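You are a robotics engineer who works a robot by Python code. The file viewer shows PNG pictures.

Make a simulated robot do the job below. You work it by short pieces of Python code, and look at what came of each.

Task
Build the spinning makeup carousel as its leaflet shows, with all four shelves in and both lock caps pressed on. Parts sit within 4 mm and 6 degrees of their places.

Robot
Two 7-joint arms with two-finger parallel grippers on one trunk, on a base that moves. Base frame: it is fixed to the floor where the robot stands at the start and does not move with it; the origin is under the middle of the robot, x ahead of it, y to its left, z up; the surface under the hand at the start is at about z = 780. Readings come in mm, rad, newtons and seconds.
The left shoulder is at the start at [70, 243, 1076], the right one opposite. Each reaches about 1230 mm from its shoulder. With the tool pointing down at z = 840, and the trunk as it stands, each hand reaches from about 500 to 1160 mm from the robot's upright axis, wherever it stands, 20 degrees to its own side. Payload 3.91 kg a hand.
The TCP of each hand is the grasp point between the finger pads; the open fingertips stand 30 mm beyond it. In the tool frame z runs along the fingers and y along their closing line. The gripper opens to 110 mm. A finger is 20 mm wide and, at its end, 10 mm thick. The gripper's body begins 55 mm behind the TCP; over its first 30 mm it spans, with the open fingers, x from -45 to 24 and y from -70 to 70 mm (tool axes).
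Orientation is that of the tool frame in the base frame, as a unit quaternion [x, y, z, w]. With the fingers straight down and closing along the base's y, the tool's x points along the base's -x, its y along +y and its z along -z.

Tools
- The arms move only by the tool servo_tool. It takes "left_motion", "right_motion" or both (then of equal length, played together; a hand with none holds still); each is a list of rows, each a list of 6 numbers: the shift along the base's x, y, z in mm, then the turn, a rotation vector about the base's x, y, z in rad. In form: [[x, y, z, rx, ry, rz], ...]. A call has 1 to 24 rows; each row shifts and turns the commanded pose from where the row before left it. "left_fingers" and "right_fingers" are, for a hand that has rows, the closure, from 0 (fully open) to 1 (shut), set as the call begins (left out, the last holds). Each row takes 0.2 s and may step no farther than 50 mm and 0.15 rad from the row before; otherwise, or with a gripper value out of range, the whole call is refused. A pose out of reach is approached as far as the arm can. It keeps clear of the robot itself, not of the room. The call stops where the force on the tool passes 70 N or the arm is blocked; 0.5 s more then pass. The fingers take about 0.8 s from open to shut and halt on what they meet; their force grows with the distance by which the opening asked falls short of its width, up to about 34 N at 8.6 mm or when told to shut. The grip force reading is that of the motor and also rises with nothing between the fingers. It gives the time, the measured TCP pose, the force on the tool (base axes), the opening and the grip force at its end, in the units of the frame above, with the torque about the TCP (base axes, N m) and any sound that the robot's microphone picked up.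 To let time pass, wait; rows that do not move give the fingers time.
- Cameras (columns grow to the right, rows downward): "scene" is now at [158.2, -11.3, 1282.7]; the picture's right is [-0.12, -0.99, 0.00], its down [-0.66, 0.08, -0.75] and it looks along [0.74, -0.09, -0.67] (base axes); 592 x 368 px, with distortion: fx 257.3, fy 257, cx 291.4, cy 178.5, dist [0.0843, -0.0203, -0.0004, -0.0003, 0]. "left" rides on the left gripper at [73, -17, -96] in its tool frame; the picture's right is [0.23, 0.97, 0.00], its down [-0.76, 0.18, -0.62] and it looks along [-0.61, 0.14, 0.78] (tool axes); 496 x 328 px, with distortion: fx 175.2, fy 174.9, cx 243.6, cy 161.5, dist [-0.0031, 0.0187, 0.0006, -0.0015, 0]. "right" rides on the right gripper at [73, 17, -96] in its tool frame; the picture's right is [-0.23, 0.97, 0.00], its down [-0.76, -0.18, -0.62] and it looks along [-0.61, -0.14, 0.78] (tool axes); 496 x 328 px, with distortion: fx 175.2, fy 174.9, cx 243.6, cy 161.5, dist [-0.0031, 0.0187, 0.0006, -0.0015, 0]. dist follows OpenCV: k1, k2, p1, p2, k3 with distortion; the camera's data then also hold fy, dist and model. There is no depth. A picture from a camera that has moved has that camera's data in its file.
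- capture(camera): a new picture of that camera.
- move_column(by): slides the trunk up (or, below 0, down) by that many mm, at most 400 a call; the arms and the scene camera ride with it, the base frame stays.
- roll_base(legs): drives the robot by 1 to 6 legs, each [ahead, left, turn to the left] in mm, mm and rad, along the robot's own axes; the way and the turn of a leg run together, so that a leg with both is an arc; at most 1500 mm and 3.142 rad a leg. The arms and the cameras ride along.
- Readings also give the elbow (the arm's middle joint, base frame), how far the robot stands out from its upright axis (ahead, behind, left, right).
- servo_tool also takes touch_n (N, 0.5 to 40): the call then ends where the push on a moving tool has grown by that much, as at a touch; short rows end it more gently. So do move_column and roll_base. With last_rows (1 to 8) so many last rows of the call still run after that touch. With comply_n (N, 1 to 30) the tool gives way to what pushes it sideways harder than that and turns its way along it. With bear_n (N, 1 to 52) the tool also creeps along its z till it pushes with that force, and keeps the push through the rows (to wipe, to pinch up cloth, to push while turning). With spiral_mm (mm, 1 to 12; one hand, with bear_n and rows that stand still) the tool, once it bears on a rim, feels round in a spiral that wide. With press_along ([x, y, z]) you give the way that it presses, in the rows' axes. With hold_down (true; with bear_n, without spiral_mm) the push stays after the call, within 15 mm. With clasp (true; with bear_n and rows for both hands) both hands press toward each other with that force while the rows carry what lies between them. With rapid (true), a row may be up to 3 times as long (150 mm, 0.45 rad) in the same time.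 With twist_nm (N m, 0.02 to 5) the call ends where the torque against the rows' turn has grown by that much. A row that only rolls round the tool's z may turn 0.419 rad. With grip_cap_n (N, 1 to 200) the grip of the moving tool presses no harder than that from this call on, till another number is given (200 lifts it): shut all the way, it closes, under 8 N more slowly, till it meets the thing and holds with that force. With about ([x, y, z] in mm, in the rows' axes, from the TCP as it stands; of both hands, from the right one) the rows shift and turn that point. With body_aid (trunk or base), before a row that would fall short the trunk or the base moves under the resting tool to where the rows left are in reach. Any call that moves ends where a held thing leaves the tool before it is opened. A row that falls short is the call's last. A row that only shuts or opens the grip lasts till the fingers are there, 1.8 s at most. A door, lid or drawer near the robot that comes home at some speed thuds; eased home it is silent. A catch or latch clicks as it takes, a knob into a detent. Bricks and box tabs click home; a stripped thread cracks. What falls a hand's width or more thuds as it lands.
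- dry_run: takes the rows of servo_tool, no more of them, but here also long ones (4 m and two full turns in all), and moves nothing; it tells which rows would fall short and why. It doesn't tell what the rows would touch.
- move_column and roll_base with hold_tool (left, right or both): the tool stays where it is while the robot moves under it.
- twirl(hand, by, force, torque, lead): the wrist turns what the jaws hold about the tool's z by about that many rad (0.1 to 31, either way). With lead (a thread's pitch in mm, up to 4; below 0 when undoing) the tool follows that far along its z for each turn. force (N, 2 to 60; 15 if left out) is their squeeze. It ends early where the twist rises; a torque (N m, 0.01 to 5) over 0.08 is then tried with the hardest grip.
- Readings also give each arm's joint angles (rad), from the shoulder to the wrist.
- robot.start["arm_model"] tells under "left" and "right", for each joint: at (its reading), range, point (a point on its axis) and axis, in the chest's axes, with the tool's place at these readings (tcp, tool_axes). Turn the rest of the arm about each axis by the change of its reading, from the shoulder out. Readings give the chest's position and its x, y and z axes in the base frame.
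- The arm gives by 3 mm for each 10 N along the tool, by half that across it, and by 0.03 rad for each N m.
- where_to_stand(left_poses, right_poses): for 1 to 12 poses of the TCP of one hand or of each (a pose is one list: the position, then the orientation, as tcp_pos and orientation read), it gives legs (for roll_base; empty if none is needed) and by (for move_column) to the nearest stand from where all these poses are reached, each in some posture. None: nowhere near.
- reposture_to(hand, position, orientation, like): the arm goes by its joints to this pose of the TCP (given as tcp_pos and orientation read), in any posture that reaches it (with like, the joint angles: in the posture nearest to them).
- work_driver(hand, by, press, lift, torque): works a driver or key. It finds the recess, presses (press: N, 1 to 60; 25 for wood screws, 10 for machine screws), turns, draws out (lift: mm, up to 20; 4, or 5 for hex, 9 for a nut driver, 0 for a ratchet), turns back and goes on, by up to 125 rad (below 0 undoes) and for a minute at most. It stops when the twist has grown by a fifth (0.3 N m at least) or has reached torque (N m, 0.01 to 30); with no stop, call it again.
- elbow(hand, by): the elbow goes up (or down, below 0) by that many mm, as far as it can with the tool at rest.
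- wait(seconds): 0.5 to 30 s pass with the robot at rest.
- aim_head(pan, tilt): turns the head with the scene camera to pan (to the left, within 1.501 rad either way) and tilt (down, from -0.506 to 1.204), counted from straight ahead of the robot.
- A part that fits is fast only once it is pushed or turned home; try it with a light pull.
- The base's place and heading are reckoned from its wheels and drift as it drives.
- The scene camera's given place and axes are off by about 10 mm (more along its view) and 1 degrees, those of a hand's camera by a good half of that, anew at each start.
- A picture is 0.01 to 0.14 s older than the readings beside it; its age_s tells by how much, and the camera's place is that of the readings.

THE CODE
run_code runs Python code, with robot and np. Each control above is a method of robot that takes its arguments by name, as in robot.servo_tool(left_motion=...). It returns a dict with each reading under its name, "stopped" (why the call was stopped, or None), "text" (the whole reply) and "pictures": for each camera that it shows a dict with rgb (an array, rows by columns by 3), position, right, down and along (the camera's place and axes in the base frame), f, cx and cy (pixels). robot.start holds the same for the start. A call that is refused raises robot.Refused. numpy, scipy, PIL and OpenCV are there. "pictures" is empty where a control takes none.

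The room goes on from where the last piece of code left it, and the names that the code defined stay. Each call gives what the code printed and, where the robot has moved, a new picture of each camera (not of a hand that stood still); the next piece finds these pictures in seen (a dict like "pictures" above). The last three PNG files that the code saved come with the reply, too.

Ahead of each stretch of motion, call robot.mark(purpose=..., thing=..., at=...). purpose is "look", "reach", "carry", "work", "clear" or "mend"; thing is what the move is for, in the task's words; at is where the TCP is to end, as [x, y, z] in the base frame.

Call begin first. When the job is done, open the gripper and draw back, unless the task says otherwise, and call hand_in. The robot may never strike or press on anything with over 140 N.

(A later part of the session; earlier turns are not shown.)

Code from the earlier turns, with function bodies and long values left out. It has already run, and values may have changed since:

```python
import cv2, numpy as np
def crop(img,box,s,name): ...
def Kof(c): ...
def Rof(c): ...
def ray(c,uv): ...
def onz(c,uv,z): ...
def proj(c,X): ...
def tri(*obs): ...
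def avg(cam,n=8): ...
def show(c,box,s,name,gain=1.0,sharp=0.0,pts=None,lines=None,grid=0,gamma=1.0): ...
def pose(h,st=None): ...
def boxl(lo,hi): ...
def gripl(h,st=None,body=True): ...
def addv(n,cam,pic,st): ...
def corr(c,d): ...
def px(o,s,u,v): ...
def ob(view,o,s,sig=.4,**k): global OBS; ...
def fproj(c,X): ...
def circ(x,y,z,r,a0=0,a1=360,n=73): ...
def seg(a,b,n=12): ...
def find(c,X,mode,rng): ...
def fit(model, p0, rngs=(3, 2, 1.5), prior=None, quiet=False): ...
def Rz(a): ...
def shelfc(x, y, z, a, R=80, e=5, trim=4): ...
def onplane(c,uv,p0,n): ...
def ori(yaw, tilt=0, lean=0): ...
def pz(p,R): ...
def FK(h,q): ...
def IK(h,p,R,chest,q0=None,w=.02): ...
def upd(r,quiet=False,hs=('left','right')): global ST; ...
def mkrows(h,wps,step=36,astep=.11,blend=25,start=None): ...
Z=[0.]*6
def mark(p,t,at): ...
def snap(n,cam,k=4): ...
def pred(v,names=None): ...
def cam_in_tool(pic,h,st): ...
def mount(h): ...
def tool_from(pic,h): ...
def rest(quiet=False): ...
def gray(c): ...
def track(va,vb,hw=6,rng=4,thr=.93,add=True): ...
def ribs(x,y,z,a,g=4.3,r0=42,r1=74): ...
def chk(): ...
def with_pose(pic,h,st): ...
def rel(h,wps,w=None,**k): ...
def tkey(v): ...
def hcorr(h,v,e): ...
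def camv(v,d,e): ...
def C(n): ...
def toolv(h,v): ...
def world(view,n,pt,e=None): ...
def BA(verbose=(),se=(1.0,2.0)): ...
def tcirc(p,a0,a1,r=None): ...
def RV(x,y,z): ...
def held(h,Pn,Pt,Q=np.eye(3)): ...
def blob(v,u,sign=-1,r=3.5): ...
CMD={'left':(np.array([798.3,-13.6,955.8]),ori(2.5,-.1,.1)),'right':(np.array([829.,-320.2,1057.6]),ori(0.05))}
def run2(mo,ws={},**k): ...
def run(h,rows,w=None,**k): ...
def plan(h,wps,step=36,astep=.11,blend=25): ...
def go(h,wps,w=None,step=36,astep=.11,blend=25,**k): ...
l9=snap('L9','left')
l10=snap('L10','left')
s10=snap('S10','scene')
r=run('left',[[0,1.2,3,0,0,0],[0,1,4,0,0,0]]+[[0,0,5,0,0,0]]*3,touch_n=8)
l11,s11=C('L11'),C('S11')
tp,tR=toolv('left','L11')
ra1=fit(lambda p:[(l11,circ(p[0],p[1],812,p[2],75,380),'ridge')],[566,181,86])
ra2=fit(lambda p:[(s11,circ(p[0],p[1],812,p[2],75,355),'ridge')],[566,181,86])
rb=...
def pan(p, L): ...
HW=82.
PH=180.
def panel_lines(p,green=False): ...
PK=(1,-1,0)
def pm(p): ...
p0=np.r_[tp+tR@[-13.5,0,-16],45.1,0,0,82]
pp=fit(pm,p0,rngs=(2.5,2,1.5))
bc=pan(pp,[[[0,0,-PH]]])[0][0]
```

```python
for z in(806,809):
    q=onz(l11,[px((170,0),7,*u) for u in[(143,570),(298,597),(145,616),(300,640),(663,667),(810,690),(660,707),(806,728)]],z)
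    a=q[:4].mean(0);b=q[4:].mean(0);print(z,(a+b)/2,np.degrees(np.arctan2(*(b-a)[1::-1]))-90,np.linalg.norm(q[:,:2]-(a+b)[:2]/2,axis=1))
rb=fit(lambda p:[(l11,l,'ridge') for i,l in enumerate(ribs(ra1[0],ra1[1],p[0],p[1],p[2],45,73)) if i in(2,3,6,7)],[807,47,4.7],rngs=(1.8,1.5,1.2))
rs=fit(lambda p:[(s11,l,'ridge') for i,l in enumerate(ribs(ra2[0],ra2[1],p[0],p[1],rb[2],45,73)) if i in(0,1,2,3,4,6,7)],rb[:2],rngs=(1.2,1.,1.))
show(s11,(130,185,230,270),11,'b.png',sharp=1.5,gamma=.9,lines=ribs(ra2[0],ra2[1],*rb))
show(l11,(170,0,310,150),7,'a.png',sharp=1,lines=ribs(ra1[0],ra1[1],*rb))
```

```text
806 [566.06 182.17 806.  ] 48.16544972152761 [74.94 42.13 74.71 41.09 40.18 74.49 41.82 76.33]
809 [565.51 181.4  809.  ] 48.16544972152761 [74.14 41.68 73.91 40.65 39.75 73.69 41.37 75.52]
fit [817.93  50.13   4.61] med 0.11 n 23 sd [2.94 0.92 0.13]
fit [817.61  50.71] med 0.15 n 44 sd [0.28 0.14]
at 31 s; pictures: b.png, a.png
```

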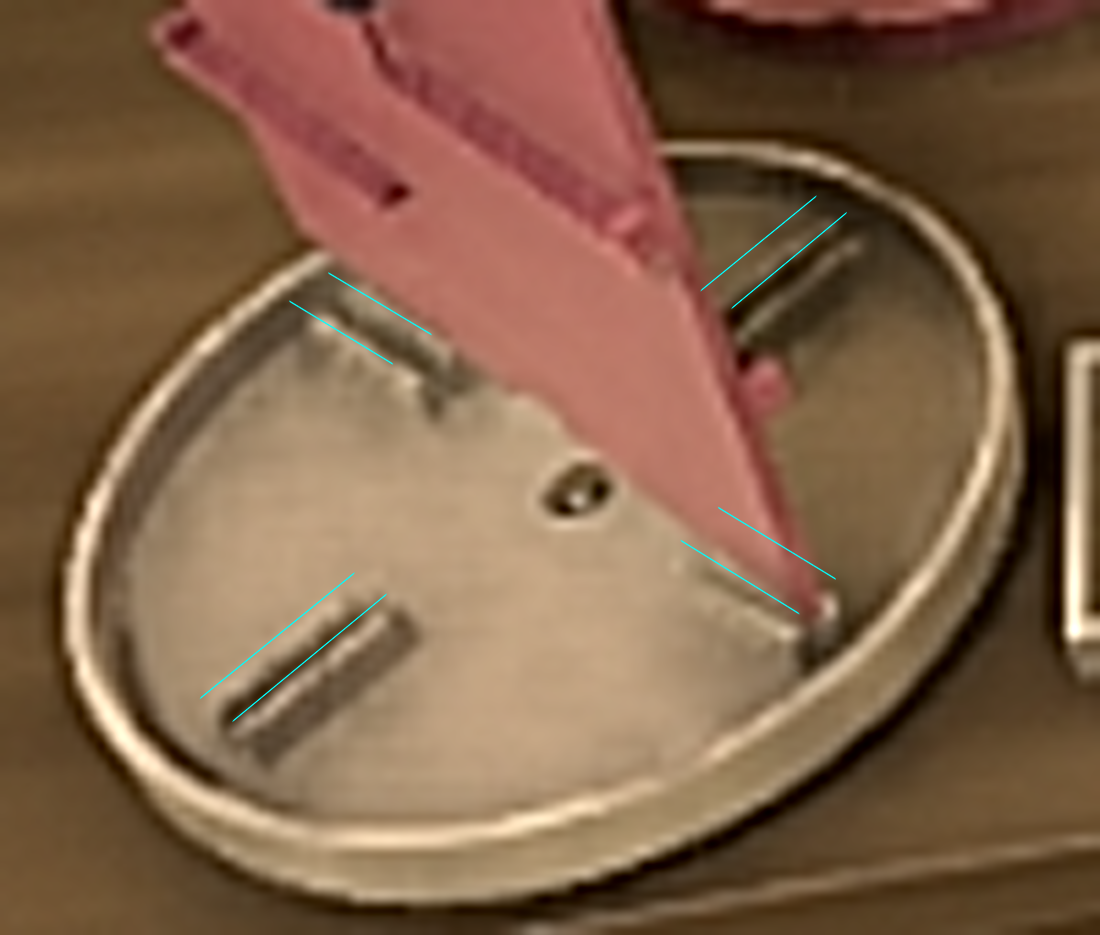

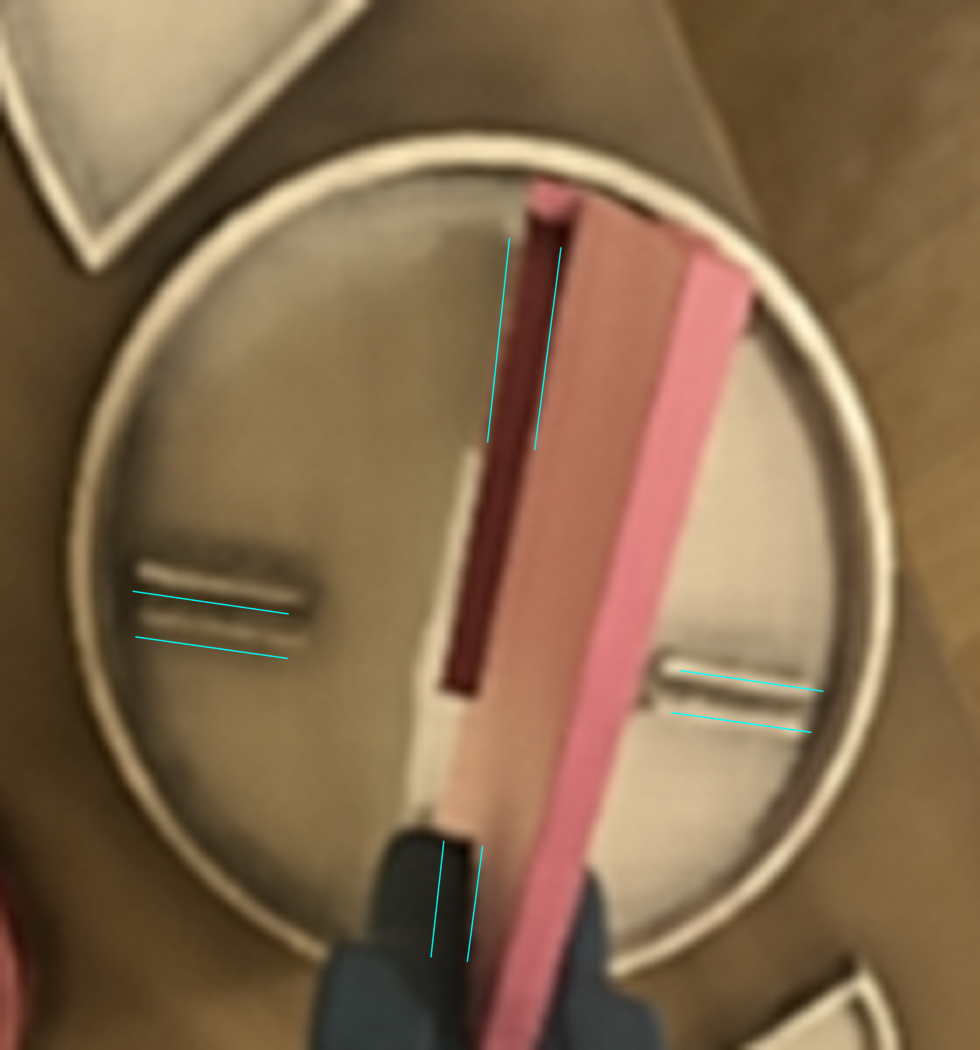

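```python
def heldc(h,Pn,Pt,Q=np.eye(3)):
    # move relative to the commanded pose so that the measured point Pn goes to Pt
    p,R=pose(h);pc,Rc=CMD[h]
    return (pc+np.array(Pt,float)+Q@(p-np.array(Pn,float))-p,Q@Rc)
go('left',[heldc('left',[565.9,180.2,822],[565.3,181.2,816],Rz(3.15))],step=6,astep=.03)
r=run('left',[[0,0,-2,0,0,0]]*12,touch_n=4)
rest()
l12=snap('L12','left');s12=snap('S12','scene')
show(s12,(130,185,230,270),11,'b.png',sharp=1.5,gamma=.9)
show(l12,(170,0,310,150),6,'a.png',sharp=1)
```

```text
left [555.  171.  977.1] ypr [48.67 -0.15 -0.06] w 3.6 g 34.7 F [0.1, -0.4, -1.5] M [0.01, 0.01, 0.01]
  t 31.7 stopped: None {"left joints allow a turn about the tool's z of": [5.236, -0.698]}
left [555.1 169.6 959. ] ypr [48.67 -0.15 -0.06] w 3.6 g 34.3 F [-0.7, 0.1, -1.6] M [-0.03, 0.02, 0.01]
  t 34.7 stopped: stopped in row 12 (left hand): the force on the tool changed by as much as was asked; the commanded pose now lies on the row's line, as far along as the tool got {"left joints allow a turn about the tool's z of": [5.236, -0.698], 'stopped in row 12 (left hand)': "the force on the tool changed by as much as was asked; the commanded pose now lies on the row's line, as far along as the tool got"}
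rest left [555.21 170.3  958.39] ypr [48.43 -0.19 -0.11] moved [0. 0. 0.]
rest right [ 830.28 -318.82 1058.82] ypr [ 0.08 -0.01  0.15] moved [0. 0. 0.]
at 35 s; pictures: scene, left, b.png, a.png
```

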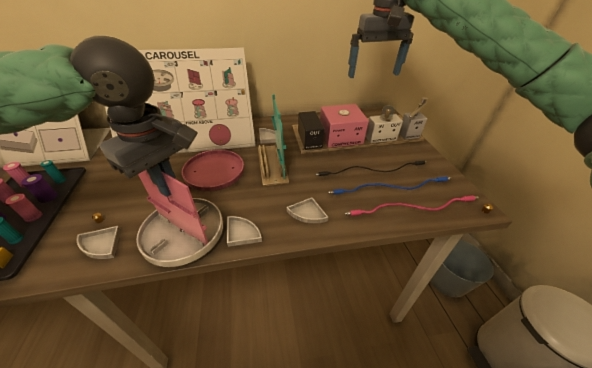

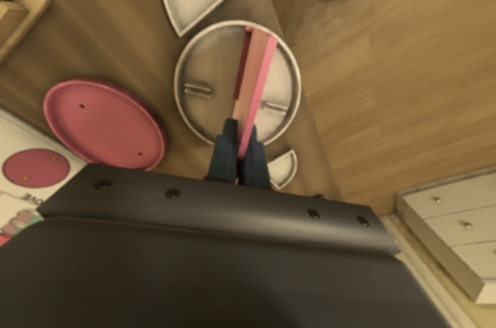

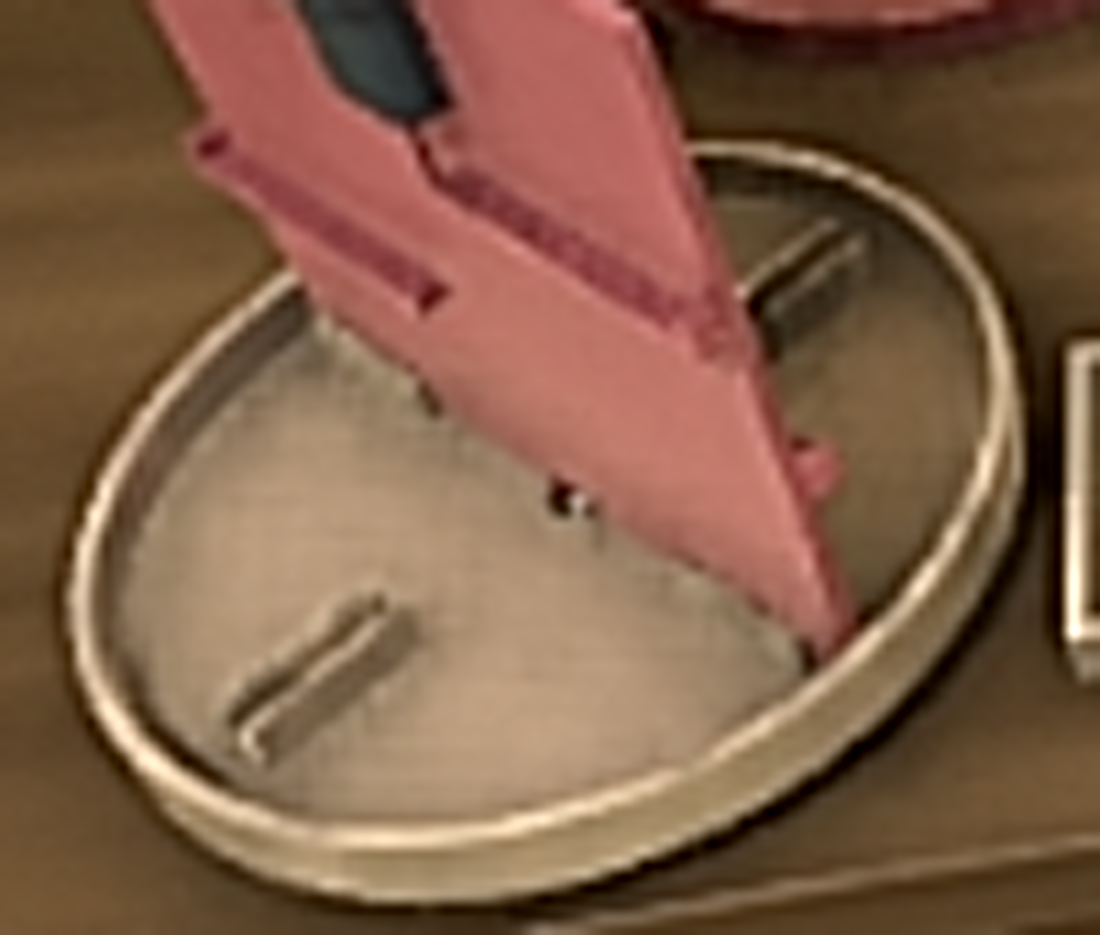

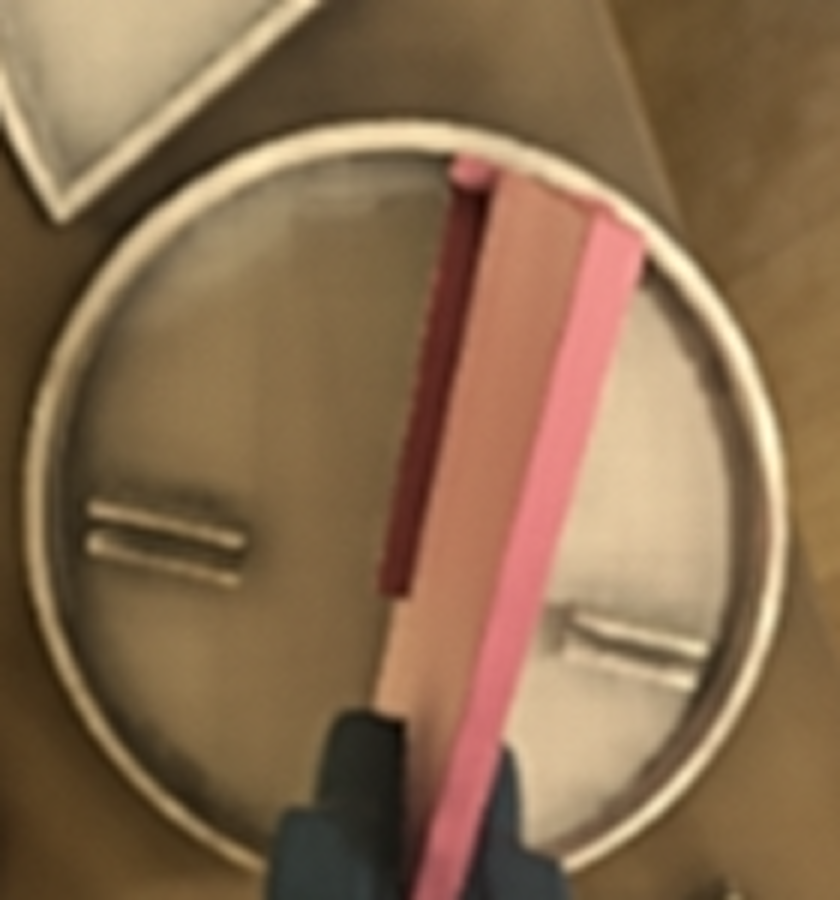

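```python
def go2(L,R_,wl=None,wr=None,dl=0,dr=0,sl=36,sr=36,blend=25):
    a=[Z]*dl+plan('left',L,sl,blend=blend);b=[Z]*dr+plan('right',R_,sr,blend=blend);n=max(len(a),len(b))
    a+=[Z]*(n-len(a));b+=[Z]*(n-len(b))
    t=robot.dry_run(left_motion=a[:24],right_motion=b[:24])['text']
    if 'every row is in reach' not in t: raise Exception(t)
    return run2({'left':a,'right':b},{'left':wl,'right':wr})
mark('clear','pink panel',[555,170,1030])
run('left',[[0,0,-.3,0,0,0],Z],w=22)
p,R=CMD['left']
run('left',[[0,0,8,0,0,0],[0,0,18,0,0,0],[0,0,22,0,0,0],[0,0,12,0,0,0]])
mark('reach','green panel',[782,-67,950])
go2([[552,190,1032],([541,345,1025],ori(54.7)),[541,372,930]],[([782,-100,1045],ori(2.2)),[782,-63,1015]],wr=26,blend=35)
rest()
l13=snap('L13','left');s13=snap('S13','scene');r13=snap('R13','right')
show(s13,(110,120,240,270),8,'b.png',sharp=1.5,gamma=.9,lines=panel_lines(np.array([565.3,181.2,977,48.2,0,0])))
show(r13,(0,0,496,230),3.4,'a.png',sharp=.5,pts=list(pred('R13').values()),grid=20)
print(pred('R13'))
```

```text
left [555.6 169.  957.9] ypr [48.67 -0.05 -0.1 ] w 21.4 g 0.0 F [0.7, 0.7, -0.3] M [0.0, -0.01, 0.0]
  t 35.4 stopped: None {"left joints allow a turn about the tool's z of": [5.236, -0.698]}
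left [ 555.4  168.5 1016.6] ypr [48.67 -0.05 -0.1 ] w 21.4 g 0.1 F [-0.3, 0.1, 0.5] M [0.0, -0.02, 0.02]
  t 37.3 stopped: None {"left joints allow a turn about the tool's z of": [5.236, -0.698]}
left [541.9 372.3 930.7] ypr [54.67  0.21  0.15] w 21.4 g 0.0 F [-1.1, 0.1, 0.2] M [-0.01, 0.01, 0.0]
right [ 779.   -61.2 1016.6] ypr [2.06 0.   0.  ] w 25.8 g 0.1 F [0.6, 0.4, -0.1] M [0.01, 0.01, 0.01]
  t 40.4 stopped: None {"left joints allow a turn about the tool's z of": [4.887, -1.047], "right joints allow a turn about the tool's z of": [5.061, -0.873]}
rest left [541.04 371.18 930.79] ypr [54.69  0.09  0.19] moved [-0.86 -1.12  0.09]
rest right [ 780.73  -61.1  1015.84] ypr [ 2.05 -0.07  0.14] moved [ 1.73  0.1  -0.76]
{'brdF': array([234.22, 181.47]), 'brdN': array([211.93, 120.29]), 'gauge': array([138.89, 188.92]), 'j1': array([147.22, 146.26]), 'j2': array([117.28, 152.74]), 'j3': array([ 82.86, 159.93]), 'j4': array([ 61.11, 164.27]), 'j5': array([ 26.34, 171.13]), 'lfB': array([286.52, 137.9 ]), 'lfd1': array([345.49, 133.29]), 'lfd2': array([352.85, 152.87]), 'lfx1': array([399.71, 115.02]), 'pb1': array([183.  , 202.07]), 'pb2': array([130.68, 210.76]), 'ph1': array([401.4 ,  51.03]), 'ph2': array([327.19,  70.23]), 'gfar': array([262.59, 199.34]), 'peg1': array([233.06,  93.78]), 'peg2': array([259.61, 193.03]), 'pfar': array([304.47, 193.38]), 'pslot': array([301.99, 134.17]), 'rs1': array([247.31,  28.32]), 'rs2': array([264.64, 129.96])}
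at 40 s; pictures: scene, right, left, b.png, a.png
```

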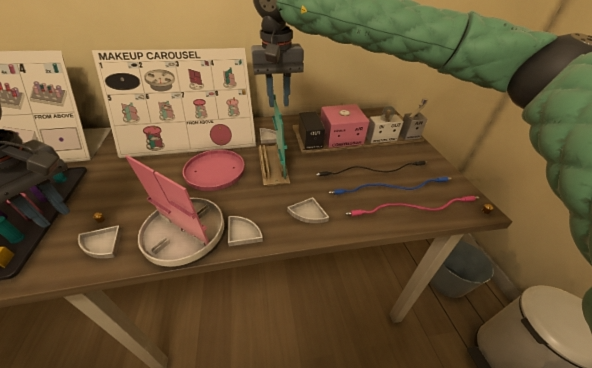

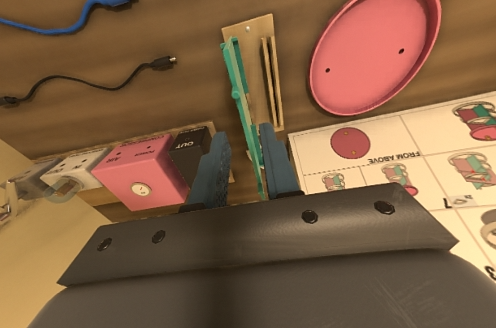

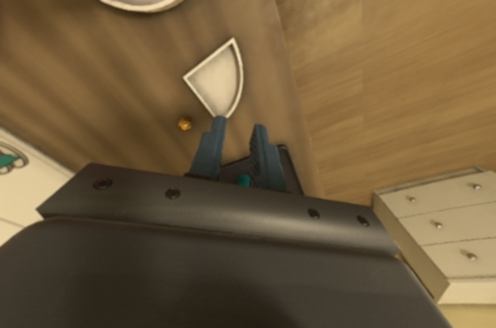

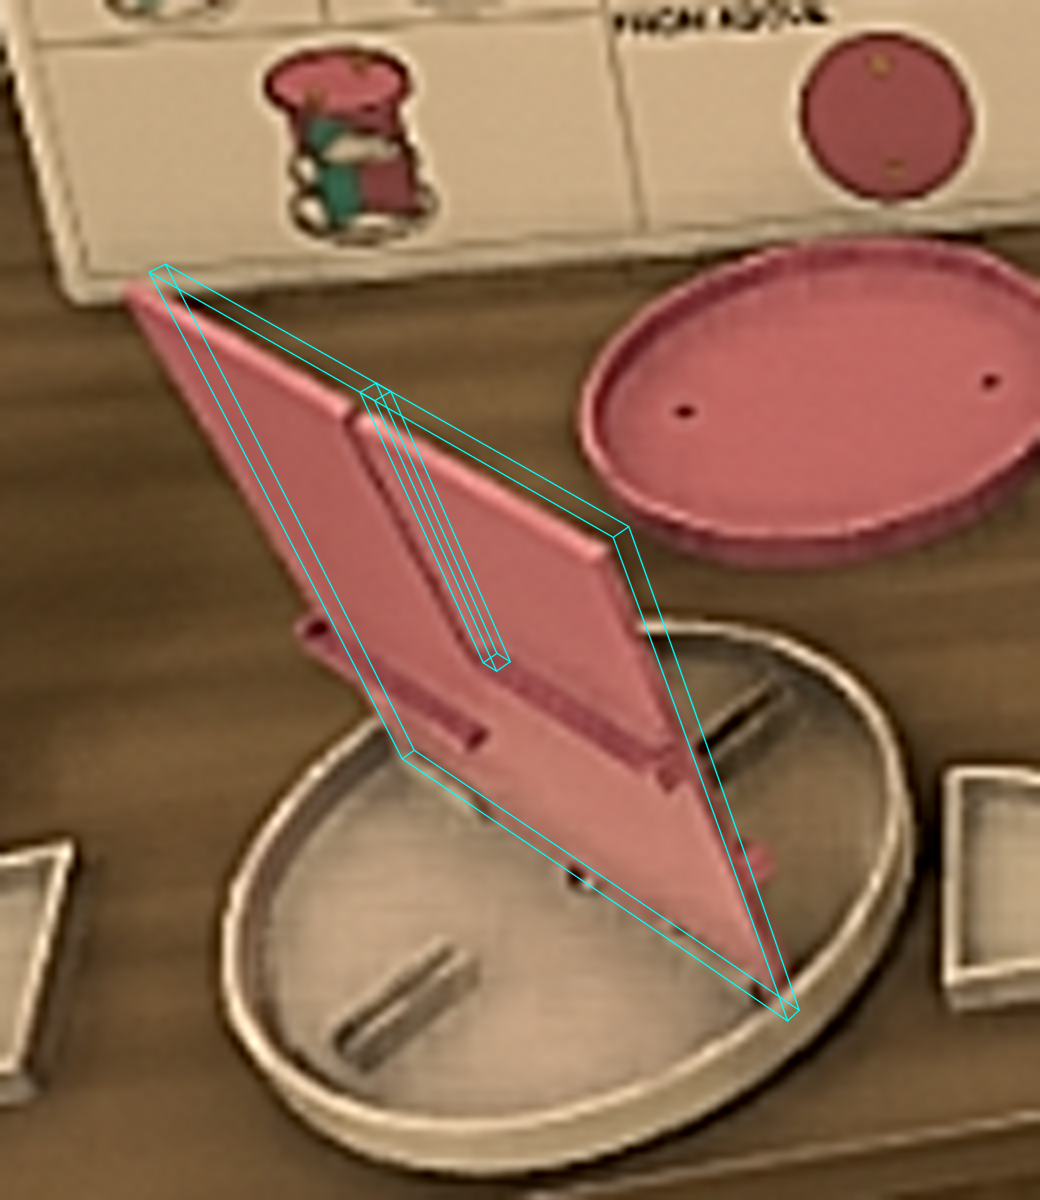

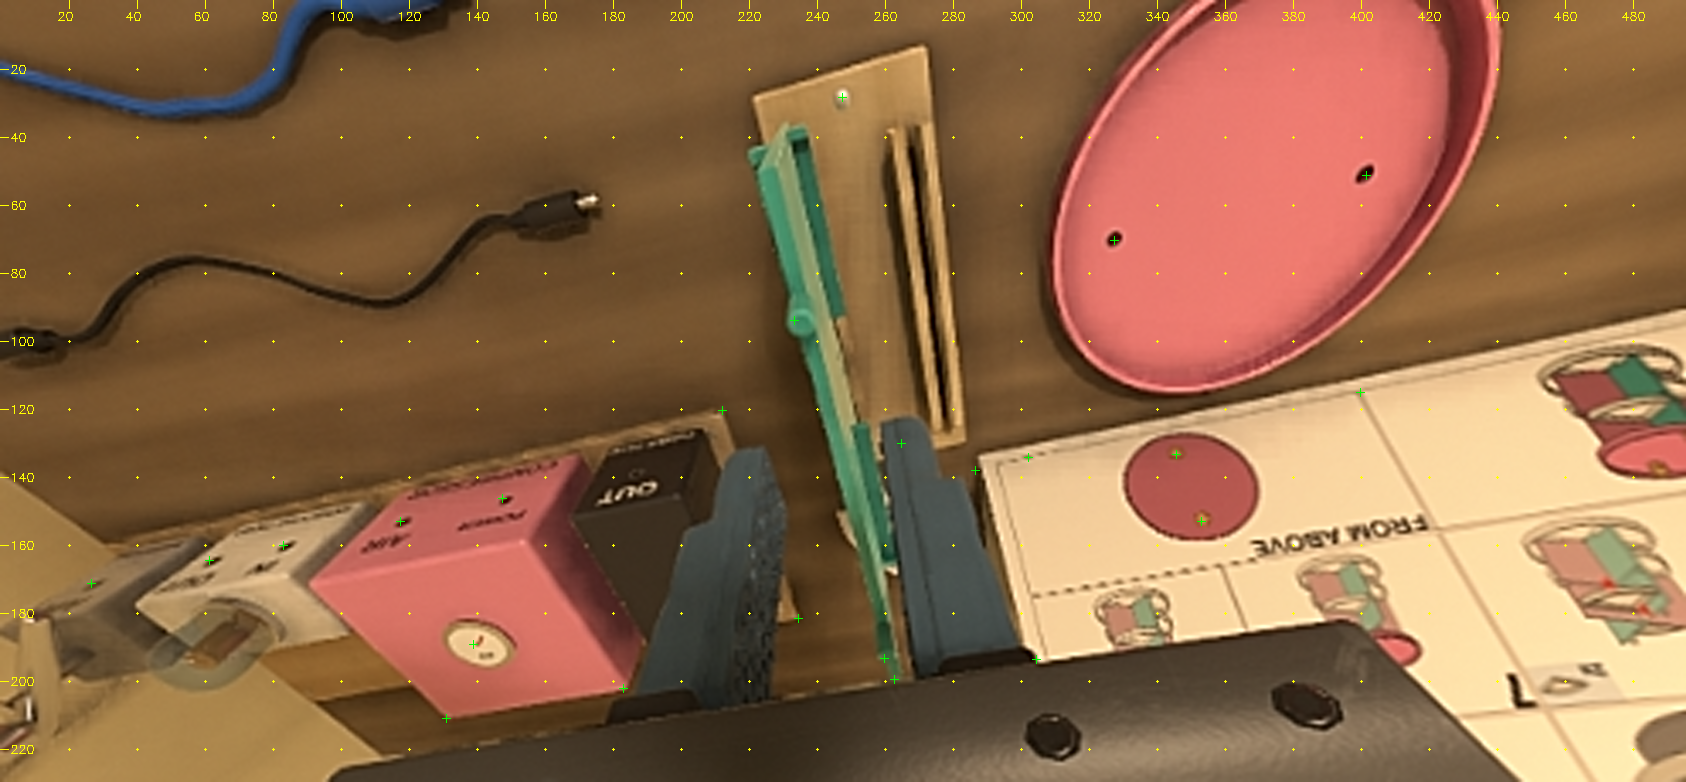

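```python
pr=pred('R13')
ob('R13',(0,0),1,.3,**{k:blob('R13',pr[k],-1,r) for k,r in(('ph1',4.5),('ph2',4),('j1',3),('j2',2.5),('j3',2.5),('j4',2.5))})
ob('R13',(0,0),3.4,.4,rs1=(843,98),lfd1=(1176,454),lfd2=(1203,519),lfx1=(1360,392),gauge=(479,643),peg1=(799,324))
BA(['pin','peg1','peg2','rs1','rs2','ph1','ph2'])
r13=C('R13');print(toolv('right','R13')[0])
print('pink slot',onz(r13,[px((0,0),3.4,*u) for u in[(898,130),(926,125),(938,430),(955,428)]],807))
print('rack',onz(r13,[px((0,0),3.4,*u) for u in[(752,97),(926,45)]],785.5))
ge=fit(lambda p:[(r13,seg([-80,s*2,0],[-62,s*2,0],12)@Rz(p[1]).T+[802,p[0],965.5],'edge') for s in(-1,1)]+[(r13,seg([-40,s*2,0],[0,s*2,0],12)@Rz(p[1]).T+[802,p[0],965.5],'edge') for s in(-1,1)],[-60.5,2.2],rngs=(2,1.5))
show(r13,(205,15,295,200),6,'a.png',sharp=.5,grid=10)
show(C('S13'),(0,110,100,250),8,'b.png',sharp=1,gamma=.6,lines=gripl('left'))
```

```text
scene [  1.17 -10.93   6.29  -3.32  15.75   8.76] +- [1.63 1.8  1.33 2.63 2.13 1.62]
left [ 3.98  5.9  -2.72 -4.44  1.49  3.63] +- [0.23 0.48 0.78 2.81 1.85 1.59]
right [-0.82 -0.02  1.57  1.89  3.5  -1.25] +- [0.28 0.48 0.78 3.2  2.36 1.84]
('left', '0') [ 0.43 -0.61 -0.78  0.78 -0.25  0.03]
('left', '1') [-1.16  0.94  0.47  0.15  0.98  0.4 ]
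('left', '11') [0.08 0.09 0.13 0.16 0.43 0.01]
('left', '2') [ 0.2  -0.43  0.36  0.18 -0.1  -0.25]
('left', '3') [-0.34 -0.3  -0.7  -0.23 -0.73  0.18]
('left', '5') [-0.01  0.65 -0.48  0.38  0.21  0.27]
('left', '6') [ 0.18  0.07 -0.12  0.16  1.43  0.42]
('left', '7') [ 1.31  0.56 -0.23 -1.75 -1.41 -1.37]
('left', '8') [ 0.51 -0.63  0.31 -0.32 -0.52  0.82]
('right', '0') [-0.53  0.37  0.42  0.15  0.67  0.62]
('right', '13') [-0.77 -0.62  0.46  0.84 -0.53 -0.77]
pin [565.72 180.59 800.51] +- [0.98 0.66 2.08]
peg1 [746.78 -62.41 979.44] +- [0.71 0.62 1.62]
peg2 [855.33 -57.72 981.04] +- [2.61 0.91 2.78]
rs1 [715.3  -43.15 788.05] +- [0.84 0.6  1.43]
rs2 [887.08 -37.33 784.7 ] +- [1.86 0.74 2.79]
ph1 [791.46 189.33 782.16] +- [0.81 0.6  1.06]
ph2 [795.87  79.44 782.4 ] +- [0.8  0.57 1.06]
L0 rms 0.21 []
L1 rms 0.20 []
L11 rms 0.06 []
L2 rms 0.11 []
L3 rms 0.06 []
L5 rms 0.06 []
L6 rms 0.15 []
L7 rms 0.15 []
L8 rms 0.19 []
R0 rms 0.14 []
R13 rms 0.11 []
S0 rms 0.25 []
S1 rms 0.17 []
S11 rms 0.11 []
S3 rms 0.18 []
S6 rms 0.24 []
[ 779.96  -61.72 1016.3 ]
pink slot [[729.42 -22.76 807.  ]
 [729.97 -11.16 807.  ]
 [870.59 -17.35 807.  ]
 [871.17  -7.89 807.  ]]
rack [[707.54 -81.72 785.5 ]
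 [705.    -6.2  785.5 ]]
fit [-60.26   2.22] med 0.10 n 48 sd [0.1 0.1]
at 40 s; pictures: a.png, b.png
```

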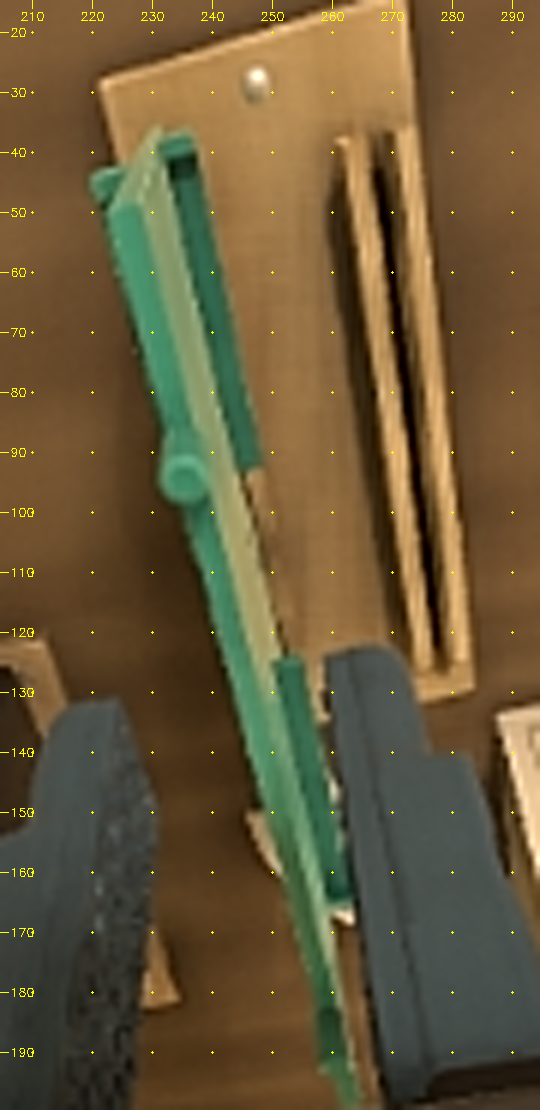

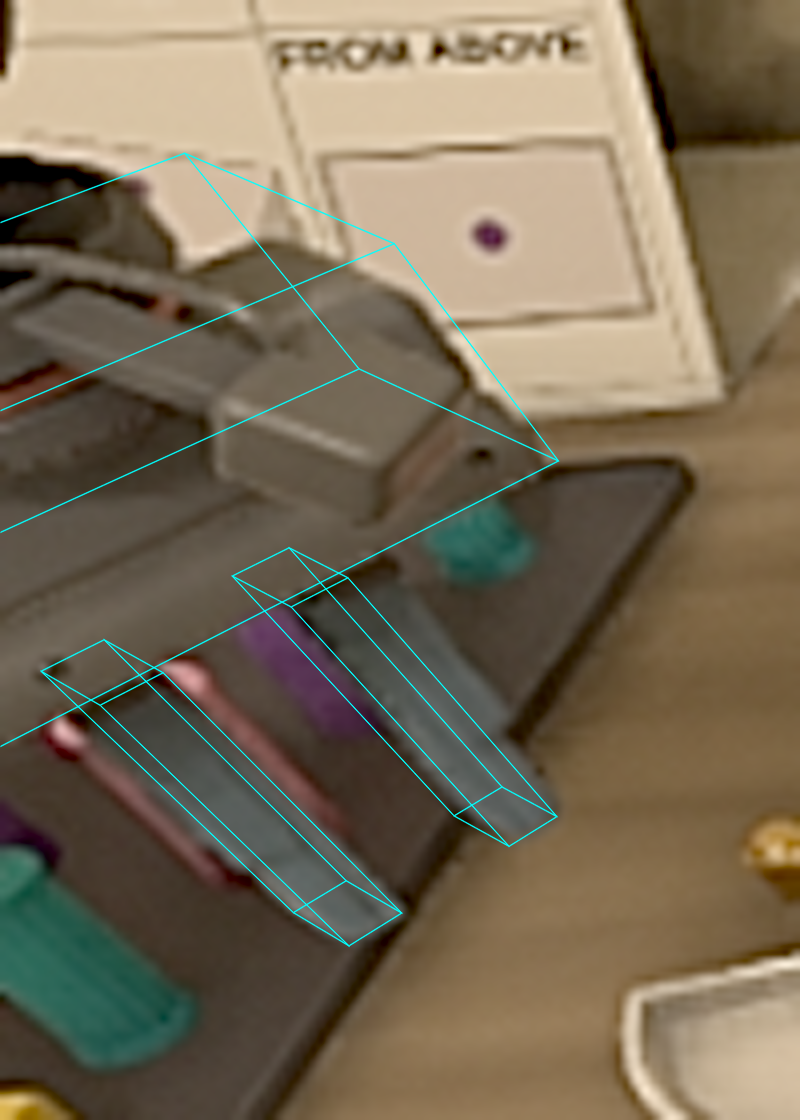

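```python
go('right',[[782.5,-63,990],[782.5,-66.5,950]],step=20,blend=10)
r=run('right',[Z,Z],w=0)
mark('carry','green panel over the pink one',[550,194,960])
dy=float(np.clip(r['right_moment'][0]*6,-2,2))
r=run('right',[[0,dy/2,2,0,0,0],[0,dy/2,4,0,0,0]]+[[0,0,5,0,0,0]]*5,touch_n=8)
rest()
r14=snap('R14','right');s14=snap('S14','scene')
def pm2(c):
    def m(p):
        W=p[6]
        a=pan(p,[seg([W,2,-105],[W,2,-5],20),seg([-W,-2,-105],[-W,-2,-5],20),seg([-W+5,-2,0],[-8,-2,0]),seg([8,-2,0],[W-5,-2,0]),seg([-W,-2,-165],[-W,-2,-140])])
        return [(c,l,PK) for l in a]
    return m
def pprior(p,cen=(565.2,181.1)):
    b=pan(p,[[[0,0,-PH]]])[0][0];n=Rz(p[3])@[0,1,0]
    return [((b[:2]-cen)@n[:2])/2,(b[2]-796.5)/1,p[5]*3]
pk14=fit(pm2(s14),[560,186,976.5,48.2,-2.2,0,83],prior=pprior)
print(pan(pk14,[[[0,0,-PH]]]))
show(s14,(110,120,240,270),6,'b.png',sharp=1.5,gamma=.9,lines=panel_lines(pk14))
```

```text
right [779.3 -65.5 953.3] ypr [2.06 0.   0.  ] w 25.8 g 0.1 F [0.0, -0.1, 0.2] M [0.01, 0.0, 0.02]
  t 41.7 stopped: None {"right joints allow a turn about the tool's z of": [5.061, -0.873]}
right [780.1 -66.6 951.9] ypr [ 2.06 -0.23  0.12] w 3.6 g 33.8 F [-0.7, 0.1, -0.6] M [-0.05, -0.04, 0.02]
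  t 42.5 stopped: None {'left_mean force': [-0.27, 0.18, 0.1], 'right_mean force': [-0.21, -0.23, 0.11], "right joints allow a turn about the tool's z of": [5.061, -0.873]}
right [780.2 -65.6 981.9] ypr [ 2.06 -0.11  0.12] w 3.6 g 33.8 F [0.1, 0.4, -0.8] M [-0.02, 0.06, -0.03]
  t 44.6 stopped: None {"right joints allow a turn about the tool's z of": [5.061, -0.873]}
rest left [541.23 371.36 930.67] ypr [54.69  0.08  0.2 ] moved [-0.77 -1.04  0.07]
rest right [782.51 -65.4  983.25] ypr [ 2.09 -0.1   0.22] moved [2.31 0.2  1.35]
fit [561.26 186.48 976.36  48.4   -2.6    0.01  83.28] med 0.09 n 79 sd [0.6  0.43 0.31 0.16 0.12 0.1  0.68]
[array([[567.33, 181.04, 796.54]])]
at 45 s; pictures: scene, right, b.png
```

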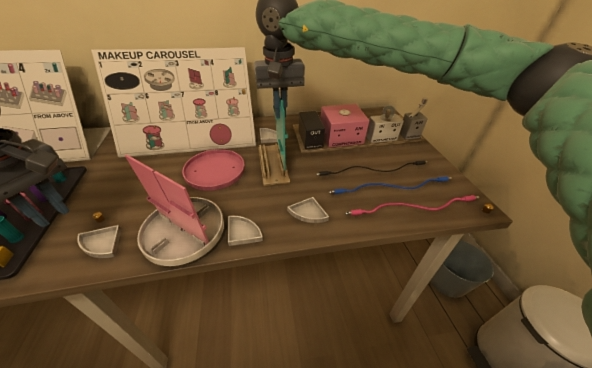

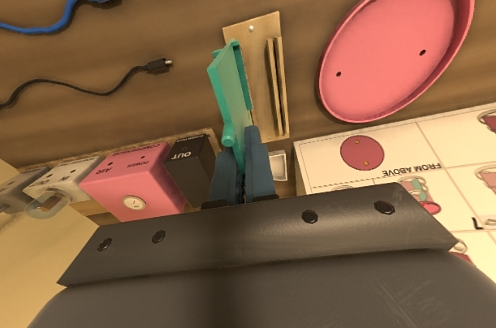

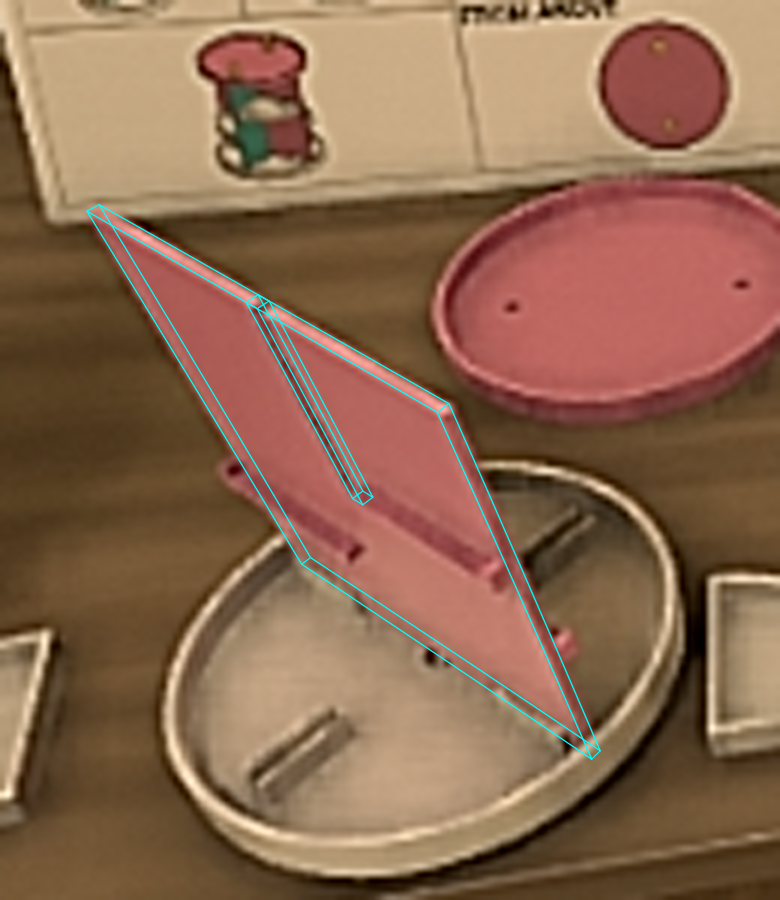

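```python
go('right',[([765,-45,1090],ori(-4)),([680,48,1163],ori(-28)),([556,189,1162],ori(-41.6)),[546.3,199.8,1153]],step=30,astep=.09,blend=45)
rest()
r15=snap('R15','right');s15=snap('S15','scene')
print(pred('R15'))
show(s15,(40,0,260,270),5,'b.png',sharp=1,gamma=.8,grid=20)
show(r15,(130,0,400,200),5.5,'a.png',sharp=.5,grid=20)
```

```text
right [ 544.   201.2 1153.6] ypr [-41.22  -0.08   0.21] w 3.6 g 34.3 F [1.3, 0.2, -1.5] M [0.02, 0.06, 0.01]
  t 48.6 stopped: None {"right joints allow a turn about the tool's z of": [4.712, -2.269]}
rest left [541.77 369.78 931.09] ypr [54.66  0.1   0.27] moved [ 0.57 -1.22  1.39]
rest right [ 545.95  202.91 1155.58] ypr [-41.33  -0.11   0.28] moved [1.95 1.71 1.98]
{'brdF': array([288.08, 208.54]), 'brdN': array([255.12, 193.23]), 'gauge': array([246.89, 237.54]), 'j1': array([238.96, 219.05]), 'j2': array([230.92, 226.45]), 'j3': array([222.27, 234.26]), 'j4': array([217.21, 238.84]), 'j5': array([209.65, 245.67]), 'lfA': array([428.94,  66.54]), 'lfB': array([296.14, 175.83]), 'lfd1': array([320.25, 162.79]), 'lfd2': array([328.85, 173.23]), 'lfx1': array([342.84, 136.99]), 'pb1': array([267.35, 234.58]), 'pb2': array([250.35, 246.79]), 'ph1': array([309.72, 123.51]), 'ph2': array([284.41, 149.63]), 'plug': array([190.53, 227.46]), 'whole': array([355.84,  76.74]), 'hole3': array([282.7 ,  16.42]), 'pin': array([245.14,  78.88]), 'gfar': array([285.42, 229.52]), 'peg1': array([246.98, 218.6 ]), 'peg2': array([278.6 , 231.27]), 'pfar': array([297.83, 221.3 ]), 'pslot': array([274.63, 211.04]), 'rs1': array([242.09, 163.37]), 'rs2': array([280.43, 182.67])}
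at 49 s; pictures: scene, right, b.png, a.png
```

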